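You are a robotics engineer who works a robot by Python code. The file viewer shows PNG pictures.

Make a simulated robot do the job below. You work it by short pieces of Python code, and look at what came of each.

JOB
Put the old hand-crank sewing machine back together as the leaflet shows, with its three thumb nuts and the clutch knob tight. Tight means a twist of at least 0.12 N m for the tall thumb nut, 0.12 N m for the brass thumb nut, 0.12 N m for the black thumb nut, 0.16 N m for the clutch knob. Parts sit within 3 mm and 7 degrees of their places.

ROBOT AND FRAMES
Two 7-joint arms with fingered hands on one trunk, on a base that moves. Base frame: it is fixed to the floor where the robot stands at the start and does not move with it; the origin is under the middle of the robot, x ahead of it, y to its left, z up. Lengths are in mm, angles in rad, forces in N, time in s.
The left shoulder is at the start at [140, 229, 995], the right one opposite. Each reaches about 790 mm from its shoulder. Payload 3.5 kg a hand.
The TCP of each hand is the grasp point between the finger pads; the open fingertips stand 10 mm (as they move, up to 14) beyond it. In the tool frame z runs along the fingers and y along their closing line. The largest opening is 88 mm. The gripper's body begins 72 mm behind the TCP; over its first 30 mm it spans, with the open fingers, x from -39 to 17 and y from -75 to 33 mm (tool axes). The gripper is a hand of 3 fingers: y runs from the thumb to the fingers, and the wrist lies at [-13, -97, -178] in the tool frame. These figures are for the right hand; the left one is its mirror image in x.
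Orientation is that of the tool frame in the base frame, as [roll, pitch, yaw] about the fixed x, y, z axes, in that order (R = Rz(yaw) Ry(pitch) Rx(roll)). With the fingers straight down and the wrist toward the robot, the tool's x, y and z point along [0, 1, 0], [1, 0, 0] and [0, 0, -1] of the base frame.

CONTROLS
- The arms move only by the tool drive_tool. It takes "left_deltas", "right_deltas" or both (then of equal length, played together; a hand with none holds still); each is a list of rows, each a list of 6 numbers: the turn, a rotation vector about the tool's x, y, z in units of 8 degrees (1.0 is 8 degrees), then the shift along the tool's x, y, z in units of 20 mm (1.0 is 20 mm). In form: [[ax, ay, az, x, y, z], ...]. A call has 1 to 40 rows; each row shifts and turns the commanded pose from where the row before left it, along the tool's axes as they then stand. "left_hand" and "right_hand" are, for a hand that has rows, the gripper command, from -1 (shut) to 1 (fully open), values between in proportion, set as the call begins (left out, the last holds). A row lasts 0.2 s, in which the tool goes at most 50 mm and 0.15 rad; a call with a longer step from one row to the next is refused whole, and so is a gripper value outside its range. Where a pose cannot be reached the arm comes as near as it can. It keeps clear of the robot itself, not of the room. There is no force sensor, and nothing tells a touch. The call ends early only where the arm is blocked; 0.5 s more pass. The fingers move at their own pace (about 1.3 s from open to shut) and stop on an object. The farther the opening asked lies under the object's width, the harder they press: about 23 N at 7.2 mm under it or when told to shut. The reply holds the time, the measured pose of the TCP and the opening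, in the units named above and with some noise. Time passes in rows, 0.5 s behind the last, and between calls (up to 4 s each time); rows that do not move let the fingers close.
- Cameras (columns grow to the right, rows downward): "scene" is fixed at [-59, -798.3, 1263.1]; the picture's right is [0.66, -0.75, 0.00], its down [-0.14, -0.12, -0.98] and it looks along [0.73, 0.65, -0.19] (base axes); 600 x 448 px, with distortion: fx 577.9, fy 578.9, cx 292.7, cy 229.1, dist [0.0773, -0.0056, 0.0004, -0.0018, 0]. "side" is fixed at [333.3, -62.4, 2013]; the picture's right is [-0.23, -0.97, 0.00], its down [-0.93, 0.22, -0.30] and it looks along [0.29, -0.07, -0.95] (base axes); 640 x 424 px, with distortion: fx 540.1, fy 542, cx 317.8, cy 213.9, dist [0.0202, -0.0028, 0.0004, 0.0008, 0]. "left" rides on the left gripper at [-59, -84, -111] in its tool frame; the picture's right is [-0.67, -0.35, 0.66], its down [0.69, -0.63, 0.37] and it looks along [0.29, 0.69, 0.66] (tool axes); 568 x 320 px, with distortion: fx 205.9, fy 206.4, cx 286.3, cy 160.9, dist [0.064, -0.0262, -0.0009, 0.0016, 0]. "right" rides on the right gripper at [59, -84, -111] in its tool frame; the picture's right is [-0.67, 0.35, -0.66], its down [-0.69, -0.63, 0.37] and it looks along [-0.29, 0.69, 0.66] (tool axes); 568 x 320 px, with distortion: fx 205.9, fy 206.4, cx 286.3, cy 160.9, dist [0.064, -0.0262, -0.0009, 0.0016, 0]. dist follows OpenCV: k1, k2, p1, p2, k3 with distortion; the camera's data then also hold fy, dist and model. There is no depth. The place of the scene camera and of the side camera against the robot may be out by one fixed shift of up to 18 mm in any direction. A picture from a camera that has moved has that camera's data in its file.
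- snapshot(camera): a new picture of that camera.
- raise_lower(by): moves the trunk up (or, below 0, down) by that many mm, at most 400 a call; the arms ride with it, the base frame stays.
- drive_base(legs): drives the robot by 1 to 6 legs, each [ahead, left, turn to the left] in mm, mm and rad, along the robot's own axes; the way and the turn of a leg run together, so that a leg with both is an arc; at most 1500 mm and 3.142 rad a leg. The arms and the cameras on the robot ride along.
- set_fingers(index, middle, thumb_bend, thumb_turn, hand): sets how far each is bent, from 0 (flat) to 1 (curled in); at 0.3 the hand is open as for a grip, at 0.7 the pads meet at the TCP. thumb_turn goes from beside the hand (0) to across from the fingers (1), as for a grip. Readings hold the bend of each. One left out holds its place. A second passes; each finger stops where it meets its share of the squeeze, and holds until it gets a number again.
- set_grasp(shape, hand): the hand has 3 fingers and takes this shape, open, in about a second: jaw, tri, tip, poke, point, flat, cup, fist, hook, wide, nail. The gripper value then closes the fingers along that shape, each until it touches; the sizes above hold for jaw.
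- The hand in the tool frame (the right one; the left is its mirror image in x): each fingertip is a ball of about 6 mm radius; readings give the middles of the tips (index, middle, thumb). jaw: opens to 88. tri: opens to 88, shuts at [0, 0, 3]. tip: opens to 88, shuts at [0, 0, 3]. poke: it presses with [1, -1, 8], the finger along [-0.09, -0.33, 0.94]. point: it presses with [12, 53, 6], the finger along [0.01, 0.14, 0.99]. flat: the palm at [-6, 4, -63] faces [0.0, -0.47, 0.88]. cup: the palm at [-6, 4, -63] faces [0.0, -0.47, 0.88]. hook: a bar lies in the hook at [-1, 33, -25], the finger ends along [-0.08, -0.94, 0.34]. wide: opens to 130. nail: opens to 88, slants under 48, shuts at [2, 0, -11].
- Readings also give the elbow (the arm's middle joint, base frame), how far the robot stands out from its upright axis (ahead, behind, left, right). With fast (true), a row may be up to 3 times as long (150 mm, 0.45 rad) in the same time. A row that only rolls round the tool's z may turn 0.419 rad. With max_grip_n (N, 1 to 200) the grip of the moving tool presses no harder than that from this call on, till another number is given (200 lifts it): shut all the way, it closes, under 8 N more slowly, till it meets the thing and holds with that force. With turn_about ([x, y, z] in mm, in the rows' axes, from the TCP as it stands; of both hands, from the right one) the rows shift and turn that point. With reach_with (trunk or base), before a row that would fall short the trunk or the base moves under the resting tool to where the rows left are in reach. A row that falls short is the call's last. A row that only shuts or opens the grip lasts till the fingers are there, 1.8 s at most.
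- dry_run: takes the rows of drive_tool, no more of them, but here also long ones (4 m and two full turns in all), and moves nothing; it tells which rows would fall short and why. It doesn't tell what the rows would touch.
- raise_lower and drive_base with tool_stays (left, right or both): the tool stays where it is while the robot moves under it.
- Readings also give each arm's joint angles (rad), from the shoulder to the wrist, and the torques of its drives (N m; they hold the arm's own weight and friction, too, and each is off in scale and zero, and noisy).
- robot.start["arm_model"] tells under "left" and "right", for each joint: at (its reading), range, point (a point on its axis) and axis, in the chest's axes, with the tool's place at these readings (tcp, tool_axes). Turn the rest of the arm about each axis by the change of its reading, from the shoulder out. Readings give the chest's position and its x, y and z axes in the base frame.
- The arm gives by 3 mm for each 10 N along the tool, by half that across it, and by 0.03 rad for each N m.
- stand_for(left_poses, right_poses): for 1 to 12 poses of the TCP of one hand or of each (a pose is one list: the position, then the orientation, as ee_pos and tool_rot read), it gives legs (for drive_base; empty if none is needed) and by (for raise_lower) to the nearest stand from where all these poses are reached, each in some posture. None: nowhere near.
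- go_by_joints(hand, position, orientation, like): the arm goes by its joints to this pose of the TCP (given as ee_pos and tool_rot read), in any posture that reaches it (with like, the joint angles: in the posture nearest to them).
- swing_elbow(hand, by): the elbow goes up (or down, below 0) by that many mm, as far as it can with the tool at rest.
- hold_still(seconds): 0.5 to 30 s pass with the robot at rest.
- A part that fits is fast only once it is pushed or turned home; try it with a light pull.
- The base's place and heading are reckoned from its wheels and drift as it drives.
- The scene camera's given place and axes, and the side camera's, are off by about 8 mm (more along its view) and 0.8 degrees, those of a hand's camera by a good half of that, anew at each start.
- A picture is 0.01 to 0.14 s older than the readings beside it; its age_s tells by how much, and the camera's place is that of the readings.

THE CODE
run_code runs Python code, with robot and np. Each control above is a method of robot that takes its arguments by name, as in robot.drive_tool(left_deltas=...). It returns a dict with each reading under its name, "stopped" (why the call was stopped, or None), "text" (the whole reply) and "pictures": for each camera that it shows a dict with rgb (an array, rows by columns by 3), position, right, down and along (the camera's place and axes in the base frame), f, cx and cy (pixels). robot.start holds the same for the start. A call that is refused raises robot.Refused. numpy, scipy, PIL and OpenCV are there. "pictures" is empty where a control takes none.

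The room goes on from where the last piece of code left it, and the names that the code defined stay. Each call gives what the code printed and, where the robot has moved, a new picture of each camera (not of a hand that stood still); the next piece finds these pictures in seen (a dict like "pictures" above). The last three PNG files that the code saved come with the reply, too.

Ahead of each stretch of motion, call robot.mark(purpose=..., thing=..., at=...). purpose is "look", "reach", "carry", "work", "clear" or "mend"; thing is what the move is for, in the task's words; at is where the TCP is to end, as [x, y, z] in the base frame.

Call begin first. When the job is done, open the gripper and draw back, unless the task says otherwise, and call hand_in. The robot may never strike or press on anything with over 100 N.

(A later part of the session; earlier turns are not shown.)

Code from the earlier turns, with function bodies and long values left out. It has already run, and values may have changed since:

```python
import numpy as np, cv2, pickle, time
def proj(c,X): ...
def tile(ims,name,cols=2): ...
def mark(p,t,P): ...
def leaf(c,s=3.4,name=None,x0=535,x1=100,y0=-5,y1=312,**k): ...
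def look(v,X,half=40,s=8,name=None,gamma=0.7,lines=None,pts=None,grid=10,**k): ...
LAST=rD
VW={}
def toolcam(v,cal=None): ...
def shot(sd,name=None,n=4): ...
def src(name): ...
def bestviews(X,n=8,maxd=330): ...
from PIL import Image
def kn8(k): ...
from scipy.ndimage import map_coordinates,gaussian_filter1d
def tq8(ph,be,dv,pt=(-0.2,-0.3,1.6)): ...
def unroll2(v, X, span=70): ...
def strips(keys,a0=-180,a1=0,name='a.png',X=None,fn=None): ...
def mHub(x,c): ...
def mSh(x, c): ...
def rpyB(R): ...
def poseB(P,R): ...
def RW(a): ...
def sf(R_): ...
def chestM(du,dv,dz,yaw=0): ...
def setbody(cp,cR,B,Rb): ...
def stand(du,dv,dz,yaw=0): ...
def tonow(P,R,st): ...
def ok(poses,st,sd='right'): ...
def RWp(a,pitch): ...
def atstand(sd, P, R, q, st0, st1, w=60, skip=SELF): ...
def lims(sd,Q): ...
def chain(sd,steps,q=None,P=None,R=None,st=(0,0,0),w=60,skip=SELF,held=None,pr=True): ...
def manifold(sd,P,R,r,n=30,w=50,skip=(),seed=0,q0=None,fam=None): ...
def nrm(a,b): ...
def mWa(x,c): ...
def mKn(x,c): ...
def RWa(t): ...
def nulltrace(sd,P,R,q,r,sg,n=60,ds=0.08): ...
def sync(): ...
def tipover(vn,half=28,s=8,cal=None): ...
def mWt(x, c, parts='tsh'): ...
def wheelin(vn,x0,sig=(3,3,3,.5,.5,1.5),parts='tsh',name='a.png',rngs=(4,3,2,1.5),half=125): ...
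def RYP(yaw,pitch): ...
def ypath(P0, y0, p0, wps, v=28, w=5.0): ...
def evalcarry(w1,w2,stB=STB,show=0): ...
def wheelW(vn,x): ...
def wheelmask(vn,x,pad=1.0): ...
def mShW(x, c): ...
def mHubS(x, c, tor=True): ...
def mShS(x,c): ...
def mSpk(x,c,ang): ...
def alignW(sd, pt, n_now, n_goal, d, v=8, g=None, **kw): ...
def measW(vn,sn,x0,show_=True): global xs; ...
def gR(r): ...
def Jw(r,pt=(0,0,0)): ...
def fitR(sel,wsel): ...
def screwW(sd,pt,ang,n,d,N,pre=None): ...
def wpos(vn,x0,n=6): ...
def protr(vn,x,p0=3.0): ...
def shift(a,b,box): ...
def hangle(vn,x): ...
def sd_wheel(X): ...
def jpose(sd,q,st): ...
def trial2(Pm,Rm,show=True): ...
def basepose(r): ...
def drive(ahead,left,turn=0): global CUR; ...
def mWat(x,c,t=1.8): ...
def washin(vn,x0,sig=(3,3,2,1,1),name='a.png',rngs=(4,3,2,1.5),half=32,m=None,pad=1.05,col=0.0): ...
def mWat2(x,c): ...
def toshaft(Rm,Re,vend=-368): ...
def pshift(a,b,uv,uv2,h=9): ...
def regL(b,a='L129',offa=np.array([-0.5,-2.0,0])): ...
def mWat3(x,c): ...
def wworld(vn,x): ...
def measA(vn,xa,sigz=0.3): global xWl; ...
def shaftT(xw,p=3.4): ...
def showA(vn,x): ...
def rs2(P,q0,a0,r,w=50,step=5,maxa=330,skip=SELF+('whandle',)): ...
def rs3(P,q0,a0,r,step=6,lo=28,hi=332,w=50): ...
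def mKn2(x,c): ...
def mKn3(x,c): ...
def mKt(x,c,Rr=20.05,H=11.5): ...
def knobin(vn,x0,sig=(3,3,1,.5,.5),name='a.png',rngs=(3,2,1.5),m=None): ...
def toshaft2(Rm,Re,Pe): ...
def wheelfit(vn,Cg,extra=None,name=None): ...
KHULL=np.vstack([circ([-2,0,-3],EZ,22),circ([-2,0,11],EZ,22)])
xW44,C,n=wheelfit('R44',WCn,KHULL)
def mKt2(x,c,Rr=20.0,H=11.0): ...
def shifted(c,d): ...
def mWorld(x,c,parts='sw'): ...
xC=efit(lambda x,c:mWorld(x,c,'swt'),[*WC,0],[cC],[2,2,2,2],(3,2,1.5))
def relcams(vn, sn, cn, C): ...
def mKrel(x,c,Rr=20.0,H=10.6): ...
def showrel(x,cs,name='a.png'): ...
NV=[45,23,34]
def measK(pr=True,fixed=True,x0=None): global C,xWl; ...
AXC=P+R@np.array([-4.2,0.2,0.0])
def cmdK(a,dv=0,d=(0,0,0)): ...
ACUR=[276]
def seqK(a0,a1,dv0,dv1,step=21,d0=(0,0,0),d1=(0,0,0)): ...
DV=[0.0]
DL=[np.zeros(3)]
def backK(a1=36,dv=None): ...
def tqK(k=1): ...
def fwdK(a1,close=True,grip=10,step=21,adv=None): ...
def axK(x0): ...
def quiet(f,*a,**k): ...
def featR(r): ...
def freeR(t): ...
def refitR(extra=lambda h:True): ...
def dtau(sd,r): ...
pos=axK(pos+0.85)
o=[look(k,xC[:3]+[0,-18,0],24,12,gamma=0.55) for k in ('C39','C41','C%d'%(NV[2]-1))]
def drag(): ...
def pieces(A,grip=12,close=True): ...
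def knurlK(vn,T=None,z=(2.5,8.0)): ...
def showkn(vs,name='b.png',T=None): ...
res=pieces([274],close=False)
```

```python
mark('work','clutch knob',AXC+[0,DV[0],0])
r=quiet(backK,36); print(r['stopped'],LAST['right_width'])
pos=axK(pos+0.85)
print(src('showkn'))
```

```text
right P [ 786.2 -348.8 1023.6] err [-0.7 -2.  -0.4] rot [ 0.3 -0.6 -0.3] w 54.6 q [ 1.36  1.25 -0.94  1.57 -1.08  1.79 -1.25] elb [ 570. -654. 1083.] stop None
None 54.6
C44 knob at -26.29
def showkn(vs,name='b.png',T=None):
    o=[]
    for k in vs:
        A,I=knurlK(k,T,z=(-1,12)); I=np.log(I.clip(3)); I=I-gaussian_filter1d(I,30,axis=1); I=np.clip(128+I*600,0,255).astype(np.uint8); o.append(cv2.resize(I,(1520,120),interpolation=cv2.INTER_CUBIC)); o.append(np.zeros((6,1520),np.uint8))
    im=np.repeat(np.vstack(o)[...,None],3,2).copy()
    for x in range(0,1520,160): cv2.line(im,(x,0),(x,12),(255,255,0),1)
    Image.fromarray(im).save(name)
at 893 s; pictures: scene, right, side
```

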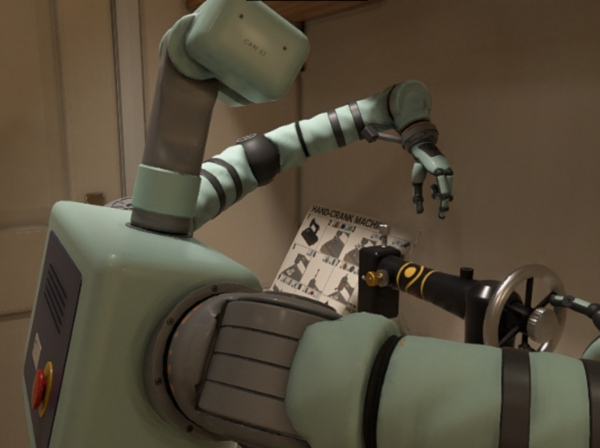

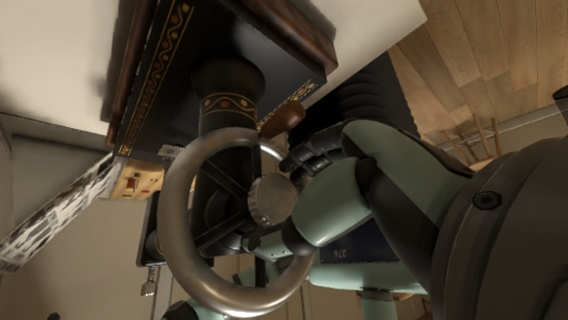

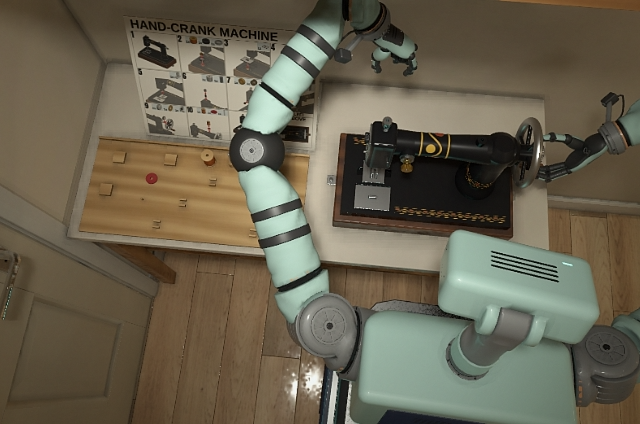

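```python
print(pieces([86,136,186,236,274],grip=12))
```

```text
right P [ 784.5 -347.8 1021.8] err [-1.1 -1.  -1.2] rot [ 0.  -0.4 -0.3] w 33.4 q [ 1.39  1.09 -1.11  1.29 -0.89  2.21 -0.91] elb [ 606. -621. 1063.] stop None
  w0 33.5 (array([-0.8, -0.9,  1.5]), -0.059, 0.042) [[5.2, 21.5, 2.9], [-8.8, 22.7, 3.7], [-0.8, -24.9, 2.6]] sum 1238
   drag 1.0
right P [ 783.6 -347.6 1023.9] err [-0.4 -1.   0.6] rot [ 0.2 -0.2 -0.2] w 33.4 q [ 1.32  1.08 -1.27  1.32 -0.33  2.1  -0.28] elb [ 598. -623. 1044.] stop None
  w0  (array([ 0.3, -1. ,  5.4]), -0.007, 0.044) [[4.6, 22.1, 2.4], [-8.8, 22.7, 3.7], [0.2, -24.0, 3.6]] sum 1288
   drag -0.3
right P [ 782.9 -347.8 1024. ] err [-0.3 -1.3 -0.8] rot [ 0.1 -0.4 -0.3] w 33.3 q [ 1.35  1.25 -1.55  1.66  0.37  1.67  0.33] elb [ 568. -656. 1066.] stop None
  w0  (array([ 4.2, -0.3,  2.9]), -0.083, 0.05) [[4.6, 22.1, 2.4], [-8.8, 22.7, 3.7], [0.2, -24.0, 3.6]] sum 1338
   drag -0.3
right P [ 783.5 -346.6 1025.2] err [-0.3 -0.3 -1.2] rot [ 0.3 -0.3 -0.4] w 34.3 q [ 1.57  1.47 -1.83  2.02  0.96  1.15  0.93] elb [ 530. -676. 1126.] stop None
  w0  (array([6.3, 0.5, 2.5]), -0.133, 0.053) [[6.3, 23.2, 3.3], [-10.1, 23.0, 3.7], [1.9, -22.8, 1.7]] sum 1388
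   drag -1.8
right P [ 784.  -346.7 1025.6] err [-1.  -0.4 -1.3] rot [ 0.1 -0.5 -0.3] w 34.1 q [ 1.81  1.61 -1.96  2.18  1.21  0.59  1.65] elb [ 494. -686. 1166.] stop None
  w0  (array([3.3, 1.5, 1.1]), -0.151, 0.056) [[5.4, 23.1, 2.5], [-10.0, 21.8, 2.6], [0.3, -23.4, 1.9]] sum 1426
   drag -0.6
free
at 900 s; pictures: scene, right, side
```

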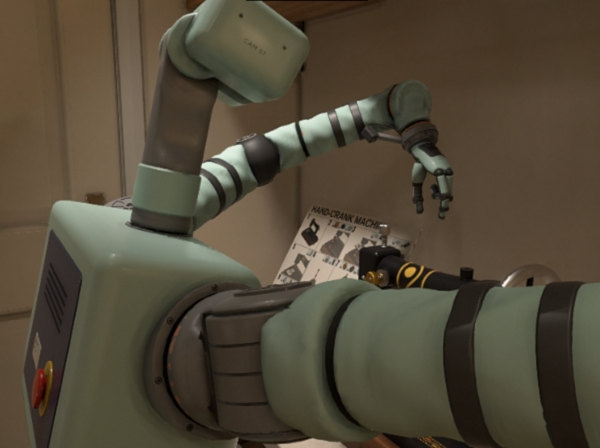

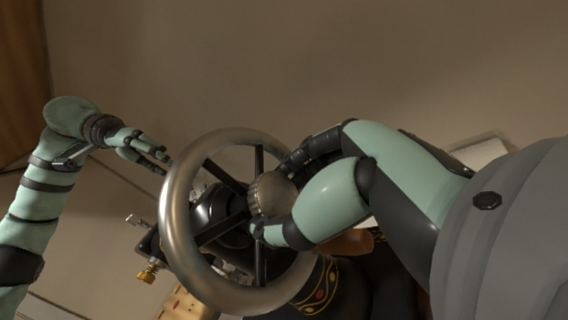

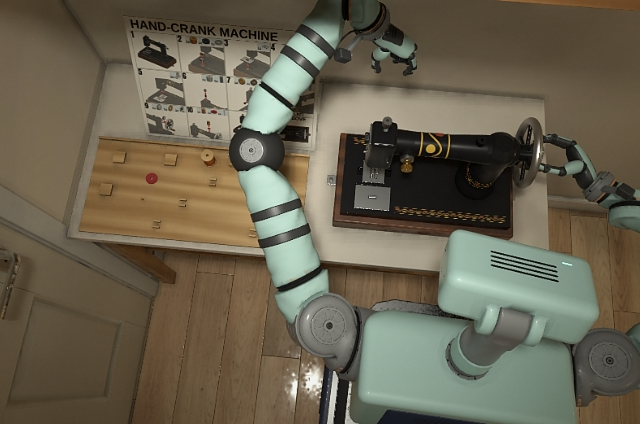

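```python
print(tqK(4))
shot('right','K2',n=10)
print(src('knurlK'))
showkn(['K0','K1','K2'])
vn='K2'
xWl_,C2,n=wheelfit(vn,C,KHULL+[-2,0,0]); print(C2,n)
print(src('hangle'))
look('K2',C+[0,-25,0],60,'a.png') if False else None
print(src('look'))
```

```text
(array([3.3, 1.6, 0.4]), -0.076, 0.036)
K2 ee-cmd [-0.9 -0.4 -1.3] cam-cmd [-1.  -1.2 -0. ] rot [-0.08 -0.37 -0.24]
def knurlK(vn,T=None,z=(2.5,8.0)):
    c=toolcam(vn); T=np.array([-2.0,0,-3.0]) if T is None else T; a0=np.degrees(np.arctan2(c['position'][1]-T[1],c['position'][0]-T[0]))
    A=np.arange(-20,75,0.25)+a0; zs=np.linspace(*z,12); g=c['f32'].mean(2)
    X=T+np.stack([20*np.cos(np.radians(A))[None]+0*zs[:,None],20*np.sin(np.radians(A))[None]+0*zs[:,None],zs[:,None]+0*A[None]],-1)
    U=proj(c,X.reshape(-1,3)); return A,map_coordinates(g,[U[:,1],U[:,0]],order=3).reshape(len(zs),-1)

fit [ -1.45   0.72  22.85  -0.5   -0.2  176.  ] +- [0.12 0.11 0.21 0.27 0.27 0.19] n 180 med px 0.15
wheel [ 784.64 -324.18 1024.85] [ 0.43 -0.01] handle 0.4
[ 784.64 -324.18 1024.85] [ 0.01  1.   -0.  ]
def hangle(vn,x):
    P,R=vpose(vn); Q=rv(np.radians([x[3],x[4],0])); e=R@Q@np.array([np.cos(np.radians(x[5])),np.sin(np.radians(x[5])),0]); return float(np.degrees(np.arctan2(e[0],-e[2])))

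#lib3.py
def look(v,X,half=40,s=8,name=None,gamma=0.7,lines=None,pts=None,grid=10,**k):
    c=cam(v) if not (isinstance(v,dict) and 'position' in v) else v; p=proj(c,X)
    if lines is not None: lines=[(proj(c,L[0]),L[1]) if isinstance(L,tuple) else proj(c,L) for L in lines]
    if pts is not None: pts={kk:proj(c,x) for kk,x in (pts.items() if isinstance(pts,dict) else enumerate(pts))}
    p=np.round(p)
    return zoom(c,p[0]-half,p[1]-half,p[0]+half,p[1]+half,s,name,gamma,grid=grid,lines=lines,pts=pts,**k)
at 901 s; pictures: scene, side, b.png
```

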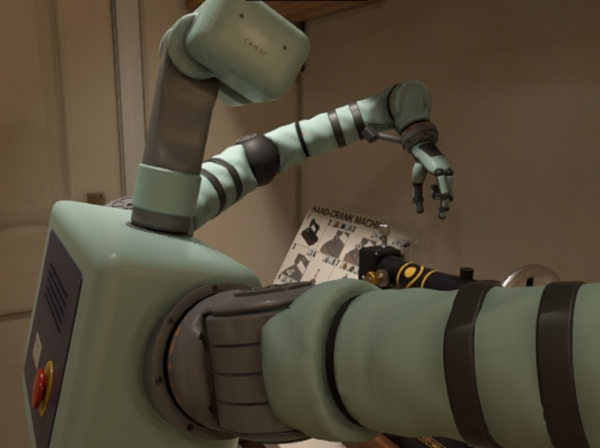

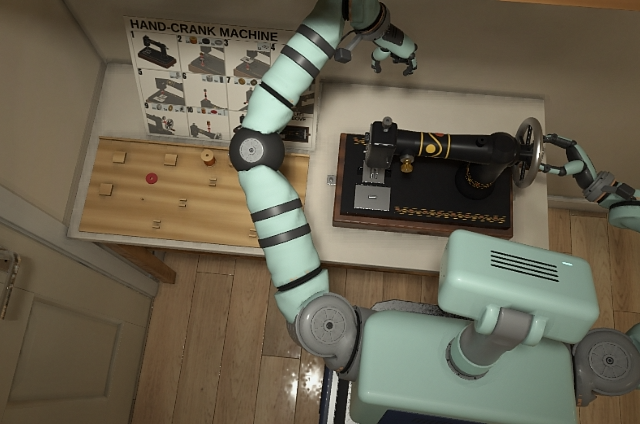

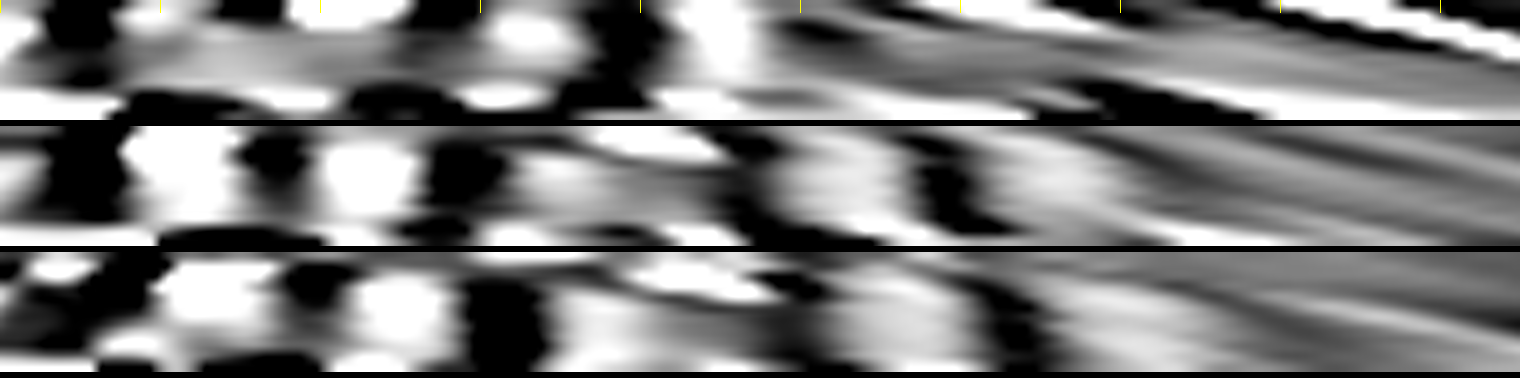

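```python
r=quiet(backK,36); print(r['stopped'],LAST['right_width'])
pos=axK(pos+0.5)
print(tqK(1))
```

```text
right P [ 785.9 -346.7 1022.6] err [-1.  -0.5 -1.4] rot [ 0.2 -0.2  0. ] w 54.2 q [ 1.36  1.25 -0.95  1.56 -1.09  1.79 -1.26] elb [ 571. -651. 1086.] stop None
None 54.2
C45 knob at -25.56
(array([ 0.4,  0.4, -0.1]), -0.008, 0.047)
at 906 s; pictures: scene, right, side
```

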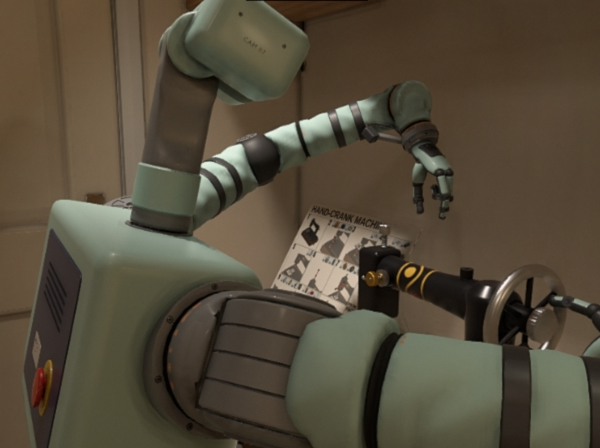

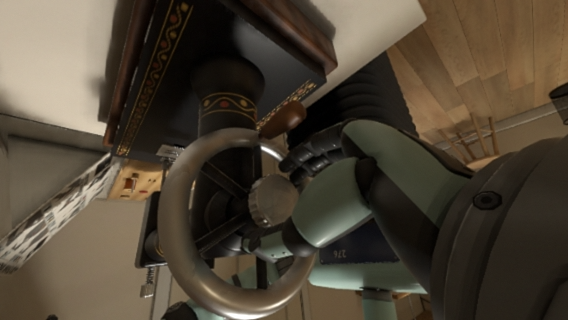

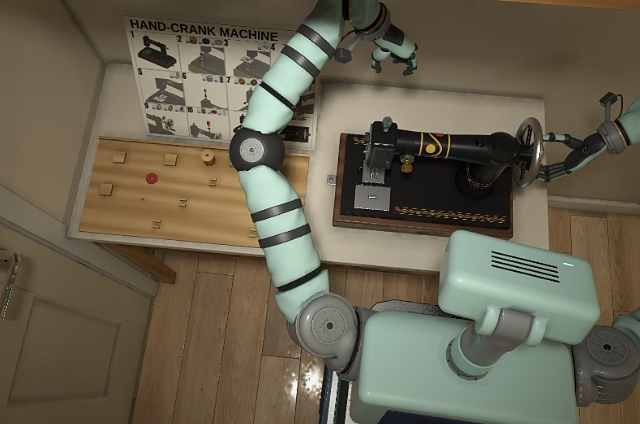

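```python
print(pieces([76,126,176,226,274],grip=12))
```

```text
right P [ 786.5 -347.2 1020.6] err [ 0.5 -1.1 -2.5] rot [-0.1 -0.8 -0.1] w 33.2 q [ 1.38  1.1  -1.07  1.32 -0.98  2.17 -1.02] elb [ 602. -624. 1068.] stop None
  w0 33.1 (array([ 0.8,  1.1, -8.9]), -0.285, 0.042) [[5.9, 20.0, 2.4], [-9.3, 22.7, 4.2], [-2.2, -24.7, 2.1]] sum 1466
   drag 2.5
seat?
at 908 s; pictures: scene, right, side
```

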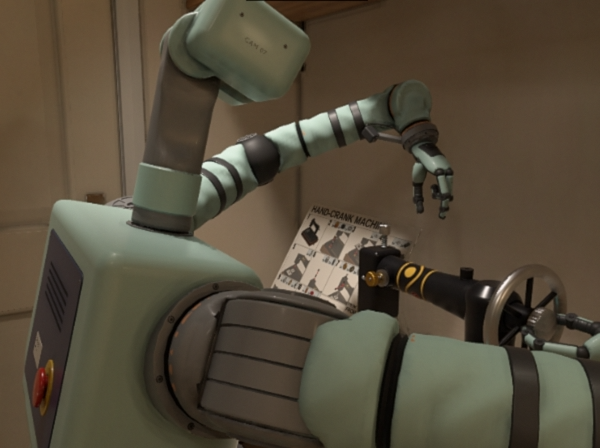

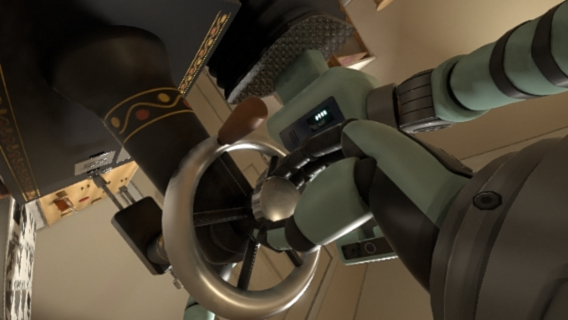

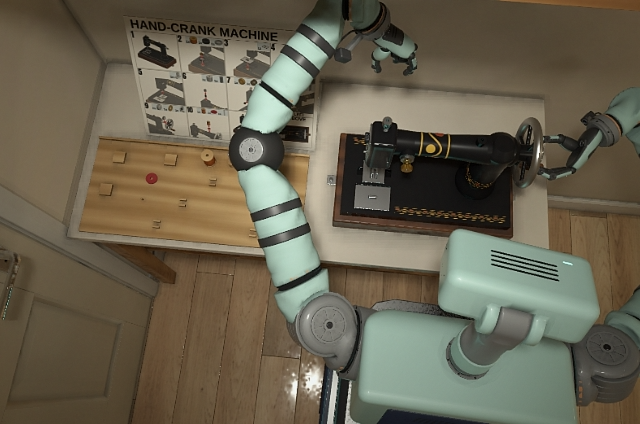

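```python
print(tqK(5), LAST['right_width'], LAST['right_fingertips'])
shot('right','K3',n=10)
xWl_,C2,n=wheelfit('K3',C,KHULL+[-2,0,0])
look('K3',C+[0,-25,0],50,10,'a.png',grid=0)
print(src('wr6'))
```

```text
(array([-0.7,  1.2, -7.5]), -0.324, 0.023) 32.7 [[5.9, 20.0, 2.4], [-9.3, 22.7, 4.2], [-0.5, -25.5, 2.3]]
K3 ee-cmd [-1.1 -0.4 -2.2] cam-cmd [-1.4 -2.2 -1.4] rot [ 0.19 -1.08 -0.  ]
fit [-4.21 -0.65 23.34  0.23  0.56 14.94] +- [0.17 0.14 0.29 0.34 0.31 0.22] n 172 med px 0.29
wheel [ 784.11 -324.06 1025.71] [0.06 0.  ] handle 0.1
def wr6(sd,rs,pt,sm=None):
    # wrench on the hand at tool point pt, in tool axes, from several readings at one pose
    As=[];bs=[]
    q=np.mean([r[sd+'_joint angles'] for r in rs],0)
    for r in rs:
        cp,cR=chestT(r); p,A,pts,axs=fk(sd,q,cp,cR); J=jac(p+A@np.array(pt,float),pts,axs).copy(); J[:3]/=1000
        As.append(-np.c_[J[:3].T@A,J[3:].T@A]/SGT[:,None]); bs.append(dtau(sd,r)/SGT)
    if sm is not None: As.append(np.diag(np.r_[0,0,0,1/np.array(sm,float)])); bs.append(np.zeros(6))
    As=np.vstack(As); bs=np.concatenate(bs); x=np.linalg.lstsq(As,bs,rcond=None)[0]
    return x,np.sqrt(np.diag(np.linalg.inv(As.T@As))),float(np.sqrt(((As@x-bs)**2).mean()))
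at 910 s; pictures: scene, side, a.png
```

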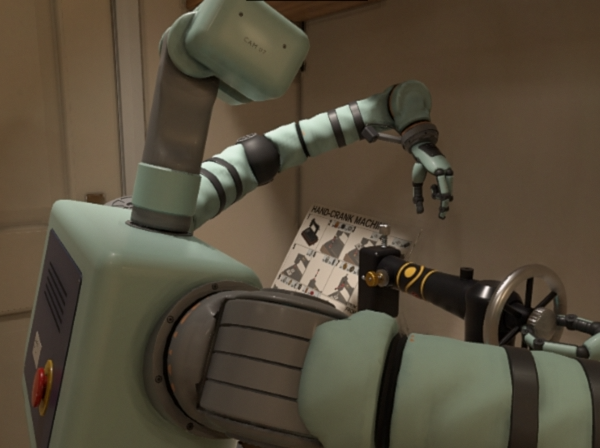

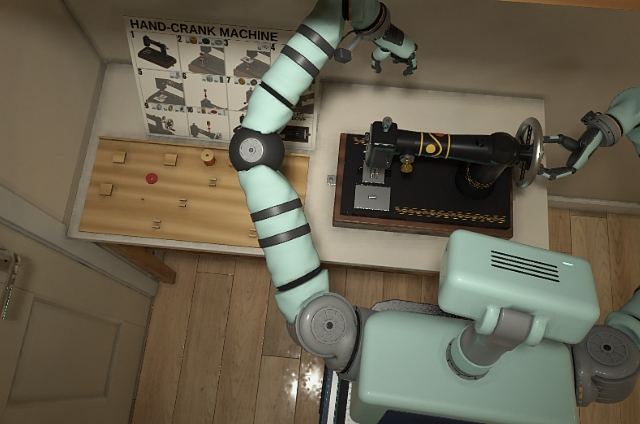

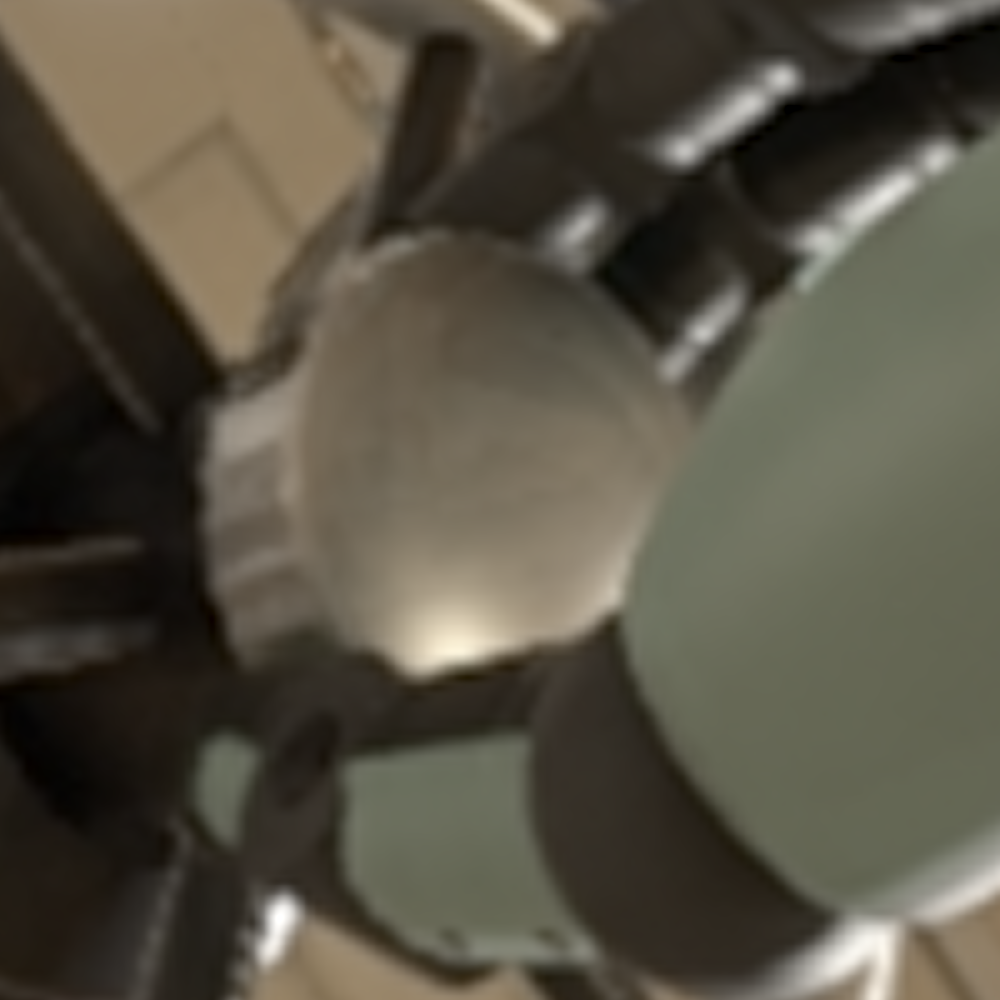

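```python
r=quiet(fwdK,83,close=True,grip=15,adv=0.0)
print(tqK(4), LAST['right_width'], LAST['right_fingertips'])
shot('right','K4',n=10)
xWl_,C2,n=wheelfit('K4',C,KHULL+[-2,0,0])
showkn(['K3','K4'],T=np.array([-3.5,-0.3,-3.0]))
```

```text
right P [ 784.4 -346.5 1020.5] err [-1.3 -0.4 -2.5] rot [ 0.2 -1.  -0.1] w 31.8 q [ 1.38  1.09 -1.08  1.3  -0.94  2.2  -0.95] elb [ 602. -622. 1062.] stop None
  w0 32.2 (array([-0.4,  1.3, -9. ]), -0.63, 0.042) [[5.9, 20.0, 2.4], [-9.0, 23.4, 3.9], [-1.8, -25.0, 2.0]] sum 1473
(array([ 0.3,  1.3, -9.9]), -0.585, 0.024) 31.9 [[7.7, 20.4, 2.6], [-7.6, 22.9, 4.2], [-0.2, -24.7, 2.0]]
K4 ee-cmd [-1.4 -0.5 -2.1] cam-cmd [-0.1 -1.6 -1.1] rot [ 0.2  -1.16 -0.07]
fit [-4.24 -0.7  23.52  0.28  0.5   7.91] +- [0.16 0.15 0.27 0.33 0.3  0.21] n 170 med px 0.27
wheel [ 784.93 -323.65 1025.87] [0.1  0.04] handle 0.2
at 913 s; pictures: scene, right, side, b.png
```

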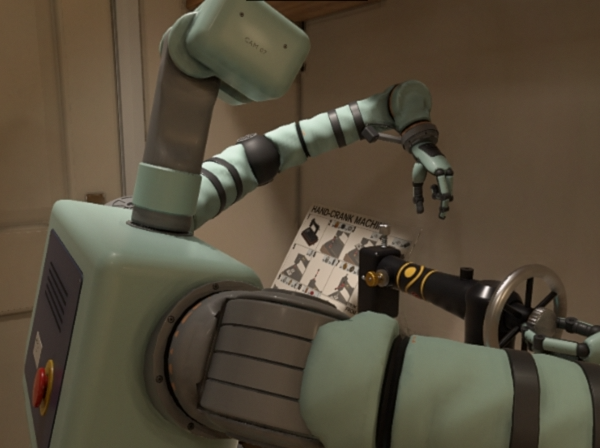

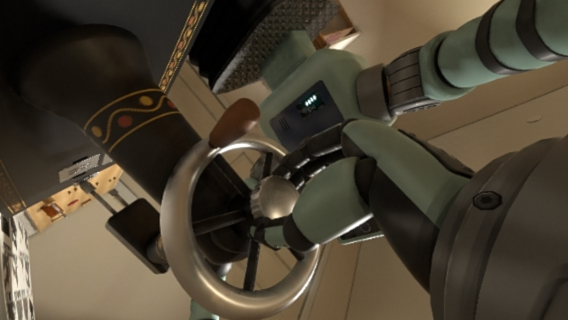

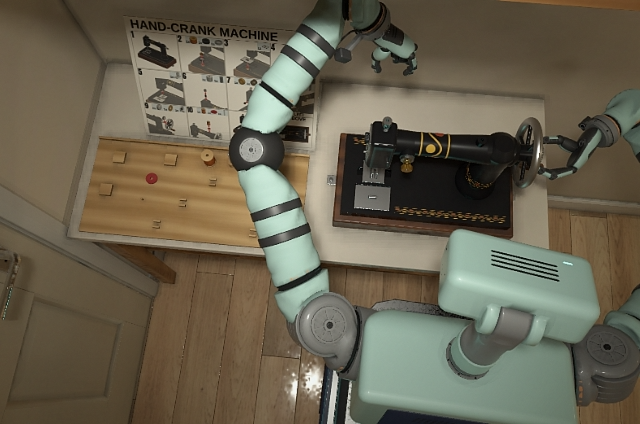

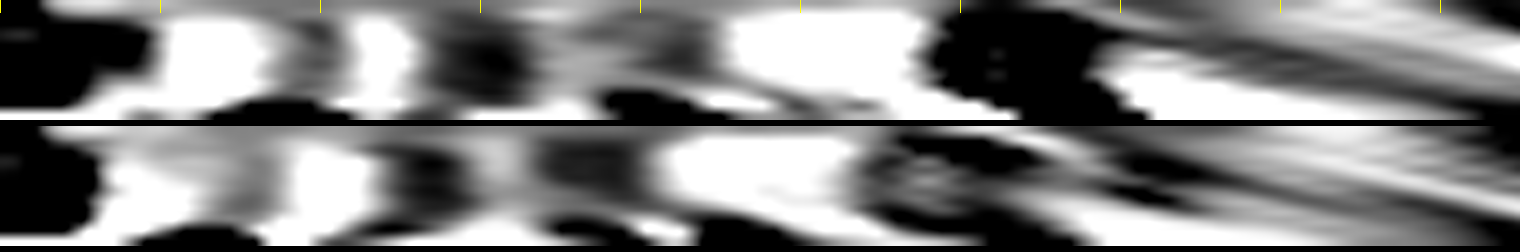

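```python
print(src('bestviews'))
bv=bestviews(np.array([875,460,815.]))
print(bv)
```

```text
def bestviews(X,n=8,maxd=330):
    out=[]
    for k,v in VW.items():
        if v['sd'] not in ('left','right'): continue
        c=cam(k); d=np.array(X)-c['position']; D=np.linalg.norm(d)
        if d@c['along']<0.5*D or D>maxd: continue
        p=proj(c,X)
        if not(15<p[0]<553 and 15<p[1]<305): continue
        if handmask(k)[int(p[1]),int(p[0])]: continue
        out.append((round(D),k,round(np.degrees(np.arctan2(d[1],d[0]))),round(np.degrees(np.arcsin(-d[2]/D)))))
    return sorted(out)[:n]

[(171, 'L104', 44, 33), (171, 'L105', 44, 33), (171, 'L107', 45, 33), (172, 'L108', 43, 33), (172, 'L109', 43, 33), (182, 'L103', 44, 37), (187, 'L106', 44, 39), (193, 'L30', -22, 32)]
at 913 s; pictures: none, as the robot has not moved
```

```python
a=leaf('L104',s=6,x0=535,x1=300,y0=-5,y1=110,auto=True)
b=leaf('L30',s=6,x0=535,x1=300,y0=-5,y1=110,auto=True)
Image.fromarray(np.vstack([a,b])).save('a.png')
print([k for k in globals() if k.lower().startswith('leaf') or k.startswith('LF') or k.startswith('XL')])
import os; print([f for f in os.listdir('.') if f.endswith('.png')])
```

```text
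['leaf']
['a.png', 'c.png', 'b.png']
at 913 s; pictures: a.png
```

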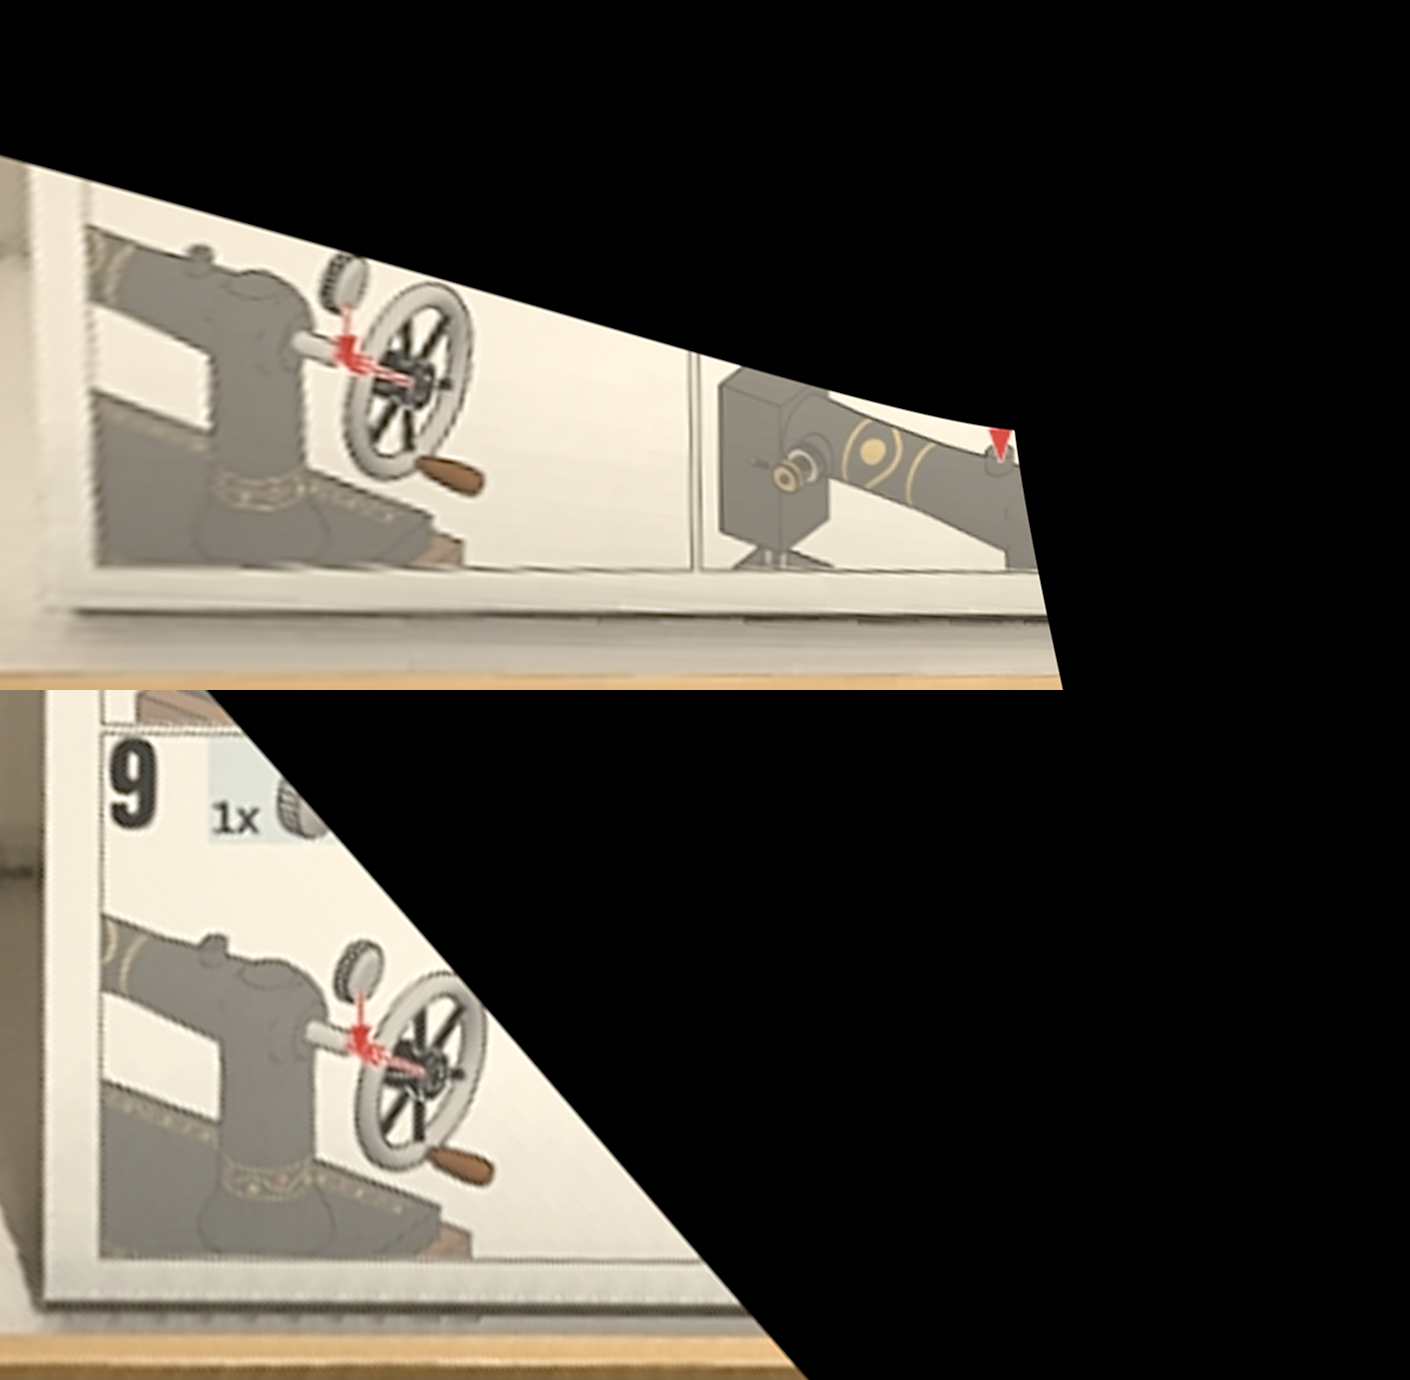

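```python
e=np.array([160,0,260.]); e/=np.linalg.norm(e)
X=np.array([857,365,778.])+e*65
bv=bestviews(X,n=14,maxd=420); print(bv)
ims=[leaf(k,s=5,x0=425,x1=300,y0=10,y1=115,auto=True) for _,k,_,_ in bv[:6]]
Image.fromarray(np.vstack([np.hstack(ims[:3]),np.hstack(ims[3:6])])).save('a.png')
```

```text
[(182, 'P2', -11, 24), (184, 'P1', -10, 23), (189, 'P3', -11, 28), (200, 'P0', -11, 33), (238, 'LB', -33, 47), (274, 'LA', 41, 63), (304, 'L3', -8, 28), (331, 'L92', -26, 13), (331, 'L93', -26, 13), (337, 'L91', -26, 18), (340, 'L5', -13, 9), (343, 'L4', -13, 10), (345, 'L6', -14, 14), (375, 'L23', 15, 11)]
at 913 s; pictures: a.png
```

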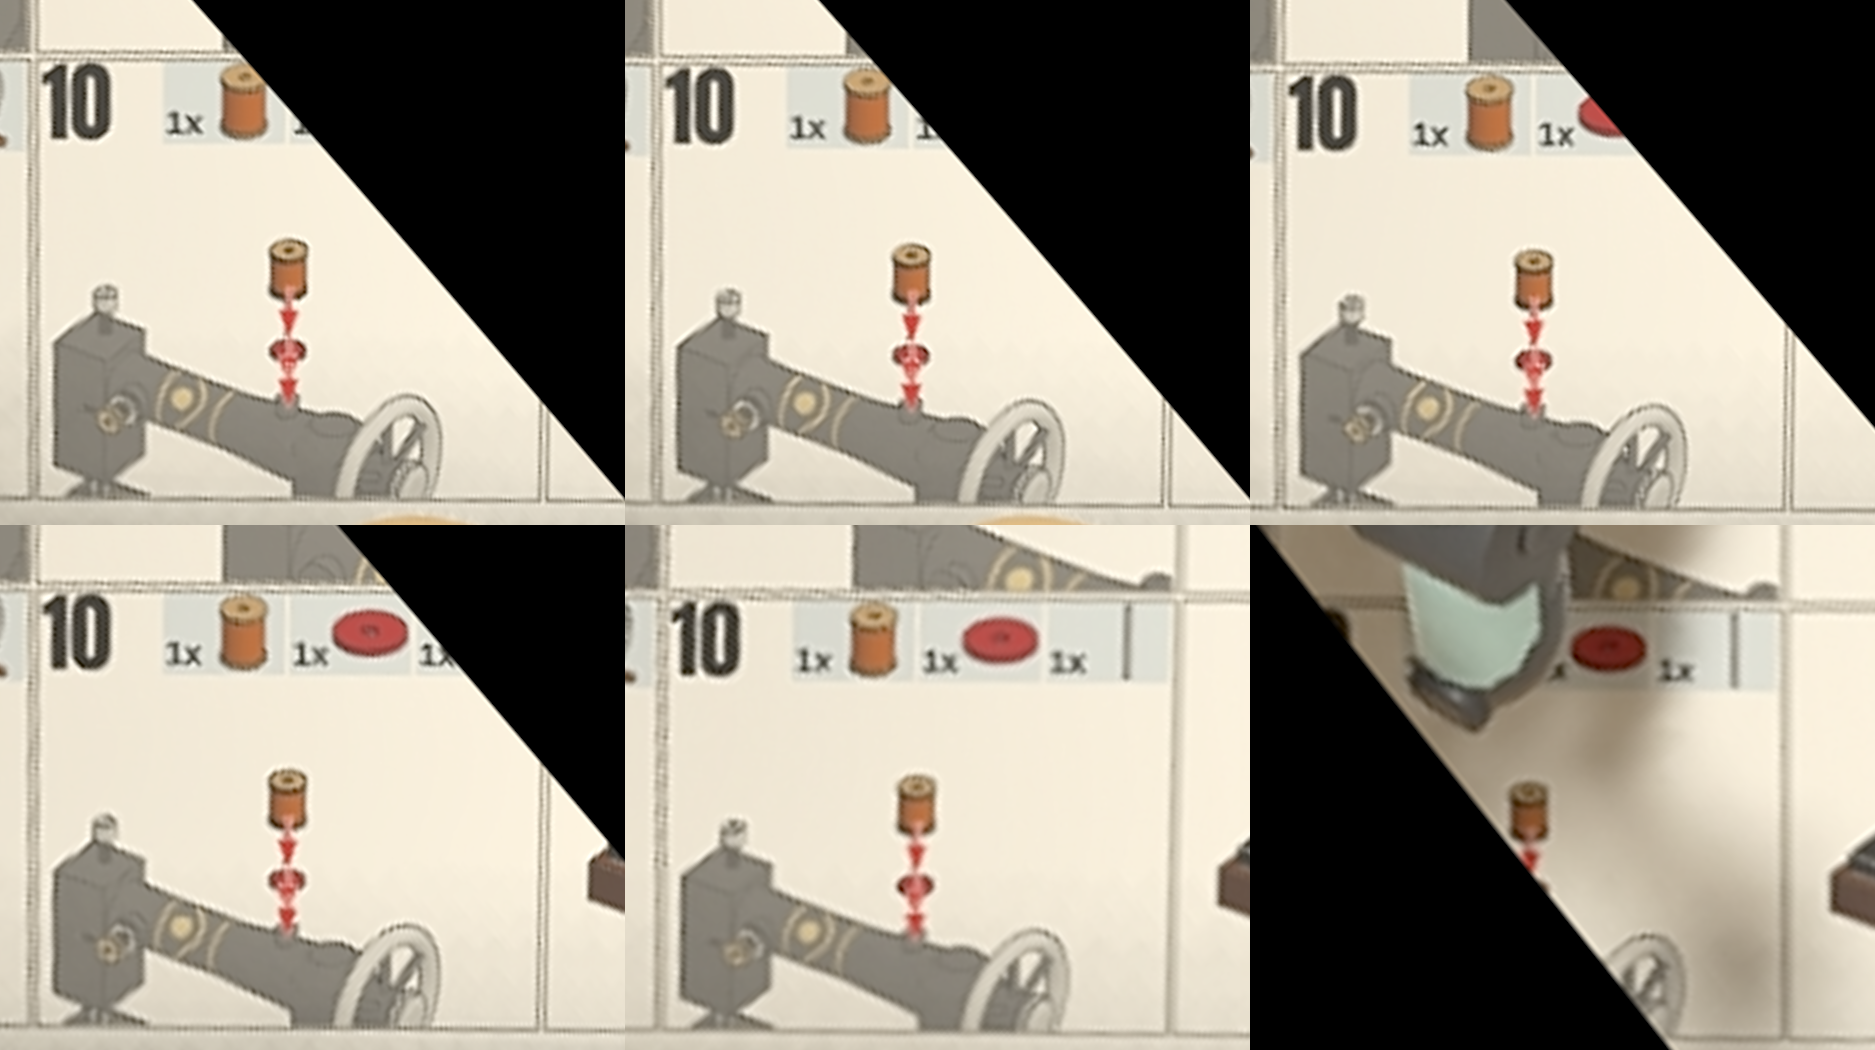

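```python
X=np.array([857,262,778.])+e*70
bv=bestviews(X,n=14,maxd=420); print(bv)
ims=[leaf(k,s=6,x0=320,x1=215,y0=10,y1=115,auto=True) for _,k,_,_ in bv[:6]]
Image.fromarray(np.vstack([np.hstack(ims[:3]),np.hstack(ims[3:6])])).save('a.png')
```

```text
[(171, 'L96', 14, 28), (171, 'L97', 14, 27), (191, 'L98', 18, 36), (204, 'L95', 19, 43), (239, 'R8', -10, 34), (248, 'L16', 0, 12), (253, 'L15', -1, 14), (259, 'LA', -12, 67), (379, 'L5', -29, 8), (381, 'L4', -28, 9), (383, 'L6', -29, 12), (388, 'L92', -40, 11), (388, 'L93', -40, 11), (392, 'L91', -40, 15)]
at 913 s; pictures: a.png
```

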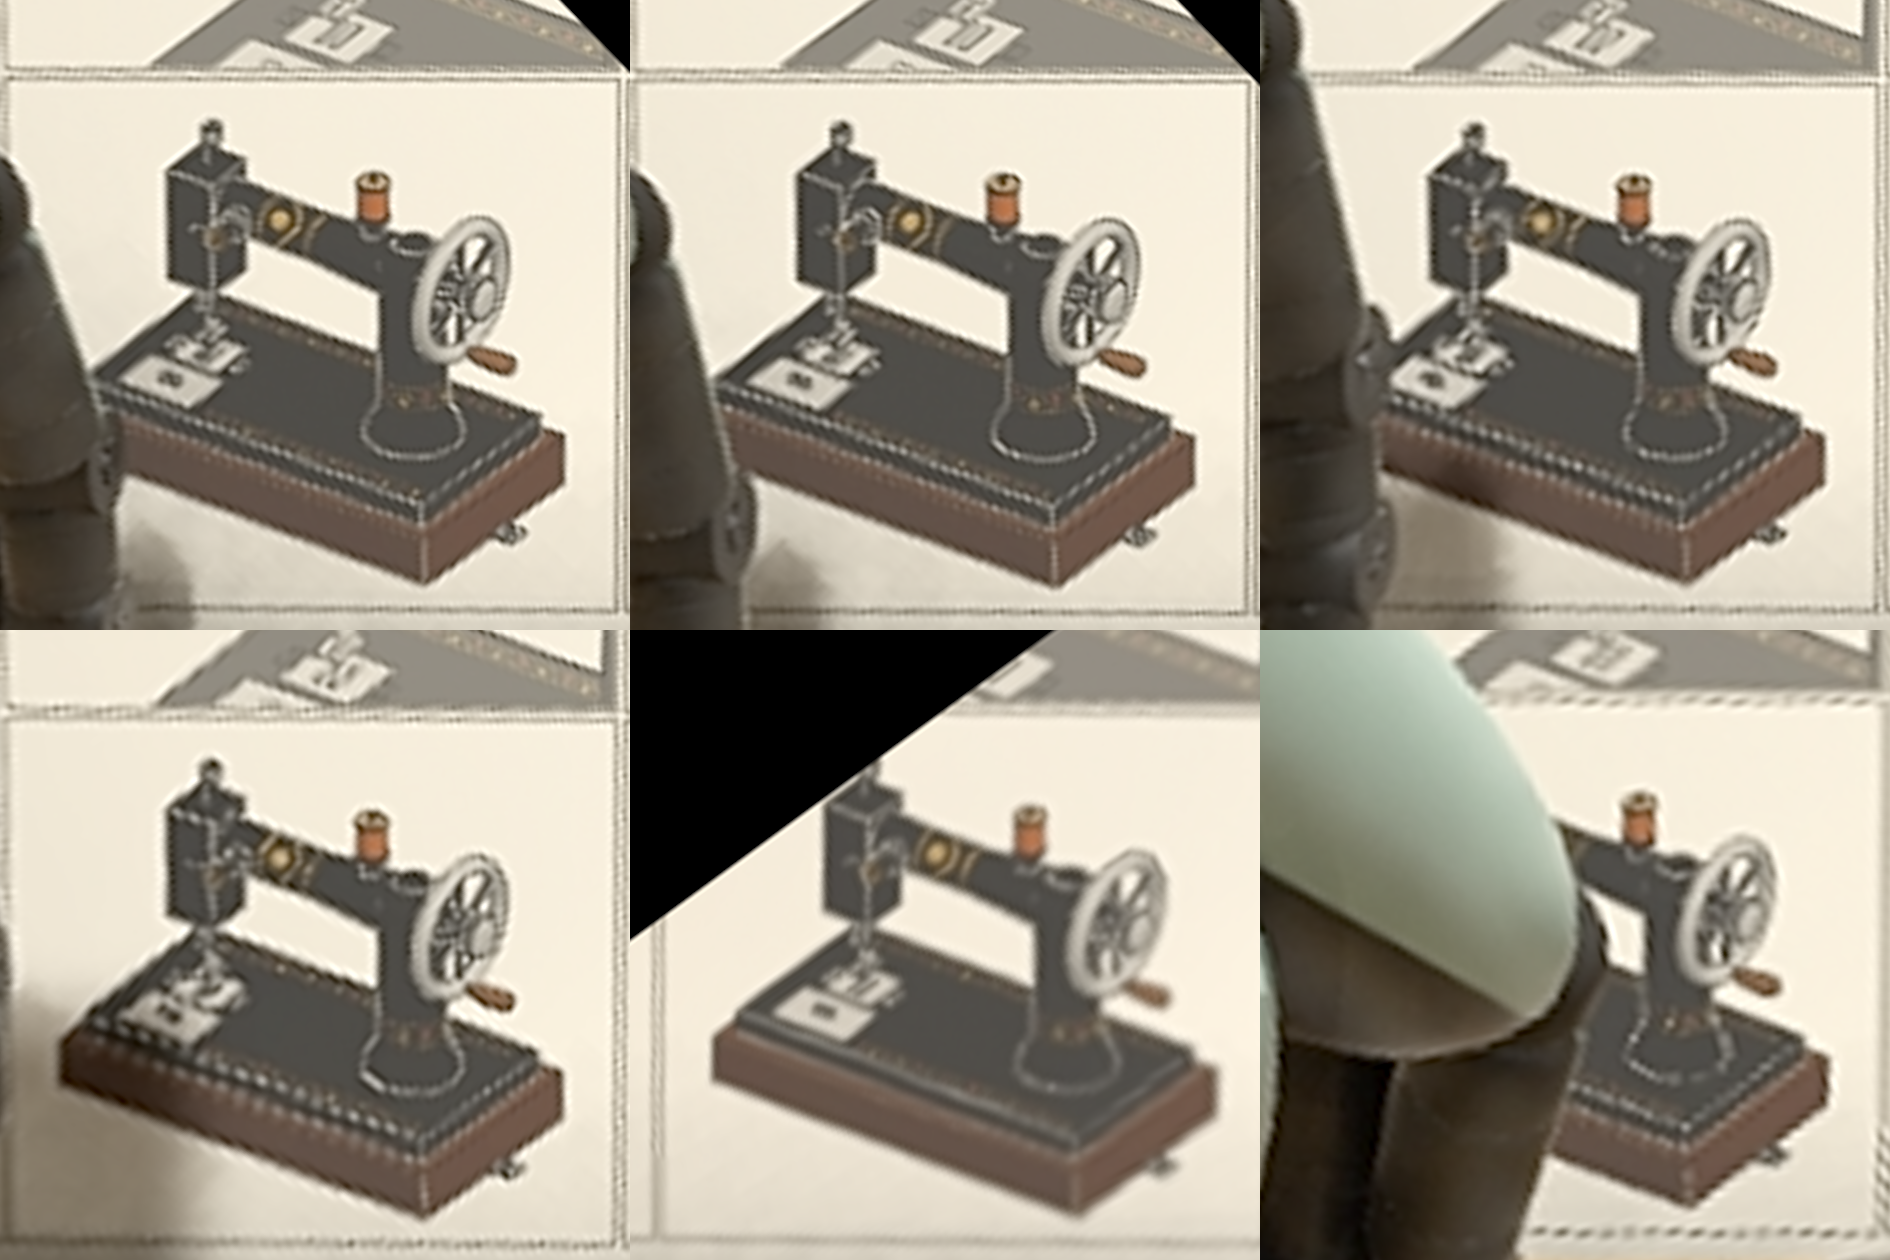

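```python
L_=[]
for k,v in VW.items():
    if v['sd'] in('left','right'):
        T=np.array(v['r'][v['sd']+'_fingertips']); 
        if T[0,2]<-2 and T[2,2]<-2: L_.append((k,v['sd'][0],round(v['r']['clock'],0) if 'clock' in v['r'] else None,v['r'][v['sd']+'_width'],v['P'].round(0).tolist(),T[[0,2]].tolist()))
for l in L_: print(l)
print([k for k in LAST.keys()])
```

```text
('M1', 'l', 389.0, 38.7, [715.0, 400.0, 801.0], [[-1.3, 23.6, -10.4], [-1.4, -24.9, -11.5]])
('M2', 'l', 391.0, 34.7, [718.0, 397.0, 783.0], [[-0.3, 22.5, -11.1], [-1.3, -24.0, -12.0]])
('M3', 'l', 392.0, 22.7, [720.0, 397.0, 782.0], [[-2.2, 15.1, -10.8], [-1.3, -17.7, -11.3]])
('M4', 'l', 393.0, 19.3, [720.0, 397.0, 795.0], [[-1.7, 15.3, -11.1], [-0.7, -16.5, -10.5]])
('M5', 'l', 393.0, 19.3, [720.0, 397.0, 795.0], [[-1.7, 15.3, -11.1], [-0.7, -16.5, -10.5]])
('M6', 'l', 394.0, 19.4, [720.0, 397.0, 795.0], [[-1.7, 15.3, -11.1], [-1.0, -17.0, -11.7]])
('M7', 'l', 398.0, 0.0, [717.0, -89.0, 1026.0], [[-2.3, 2.9, -10.3], [-2.1, -6.5, -12.0]])
('M15', 'l', 413.0, 37.2, [679.0, 141.0, 798.0], [[-0.5, 22.3, -11.0], [-0.2, -27.2, -10.8]])
('M16', 'l', 419.0, 34.1, [679.0, 141.0, 783.0], [[-1.1, 23.3, -12.0], [-0.8, -22.2, -11.0]])
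('M17', 'l', 420.0, 25.5, [677.0, 140.0, 782.0], [[-2.2, 16.8, -11.2], [-1.0, -19.4, -12.1]])
('M18', 'l', 422.0, 18.2, [676.0, 140.0, 801.0], [[-2.4, 15.6, -9.9], [-1.2, -17.1, -10.3]])
('M17b', 'l', 421.0, 20.7, [677.0, 141.0, 782.0], [[-2.4, 15.3, -10.5], [-1.5, -16.6, -12.7]])
('M19', 'l', 424.0, 18.9, [637.0, 231.0, 792.0], [[-1.6, 15.8, -10.9], [-1.2, -17.1, -10.3]])
('M20', 'l', 424.0, 18.9, [637.0, 231.0, 792.0], [[-1.6, 15.8, -10.9], [-1.2, -17.1, -10.3]])
('M21', 'l', 425.0, 23.6, [637.0, 232.0, 790.0], [[-2.5, 16.7, -10.5], [-0.5, -20.0, -11.3]])
('M22', 'l', 425.0, 34.5, [638.0, 232.0, 791.0], [[-1.3, 23.3, -11.2], [-1.3, -24.6, -11.4]])
('M35', 'l', 463.0, 34.5, [649.0, 504.0, 784.0], [[0.1, 23.0, -10.2], [-1.5, -24.1, -11.1]])
('M36', 'l', 464.0, 34.6, [648.0, 506.0, 782.0], [[0.1, 23.0, -10.2], [-1.5, -24.1, -11.1]])
('M37', 'l', 467.0, 21.0, [648.0, 506.0, 783.0], [[-1.7, 16.9, -10.9], [-0.8, -17.7, -12.7]])
('M38', 'l', 470.0, 20.2, [634.0, 462.0, 796.0], [[-1.2, 15.6, -10.1], [-2.2, -17.8, -11.1]])
('M39', 'l', 473.0, 35.8, [634.0, 461.0, 790.0], [[-0.8, 25.0, -11.5], [0.2, -23.6, -11.9]])
['stopped', 'text', 'clock', 'left_ee_pos', 'left_tool_rot', 'left_width', 'left_shape', 'left_bend', 'left_fingertips', 'left_joint angles', 'left_joint torques', 'left_elbow', 'right_ee_pos', 'right_tool_rot', 'right_width', 'right_shape', 'right_bend', 'right_fingertips', 'right_joint angles', 'right_joint torques', 'right_elbow', 'trunk travel left (down, up)', 'robot x, y, heading', 'stands out', 'chest position', 'chest axes', 'pictures']
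at 913 s; pictures: none, as the robot has not moved
```

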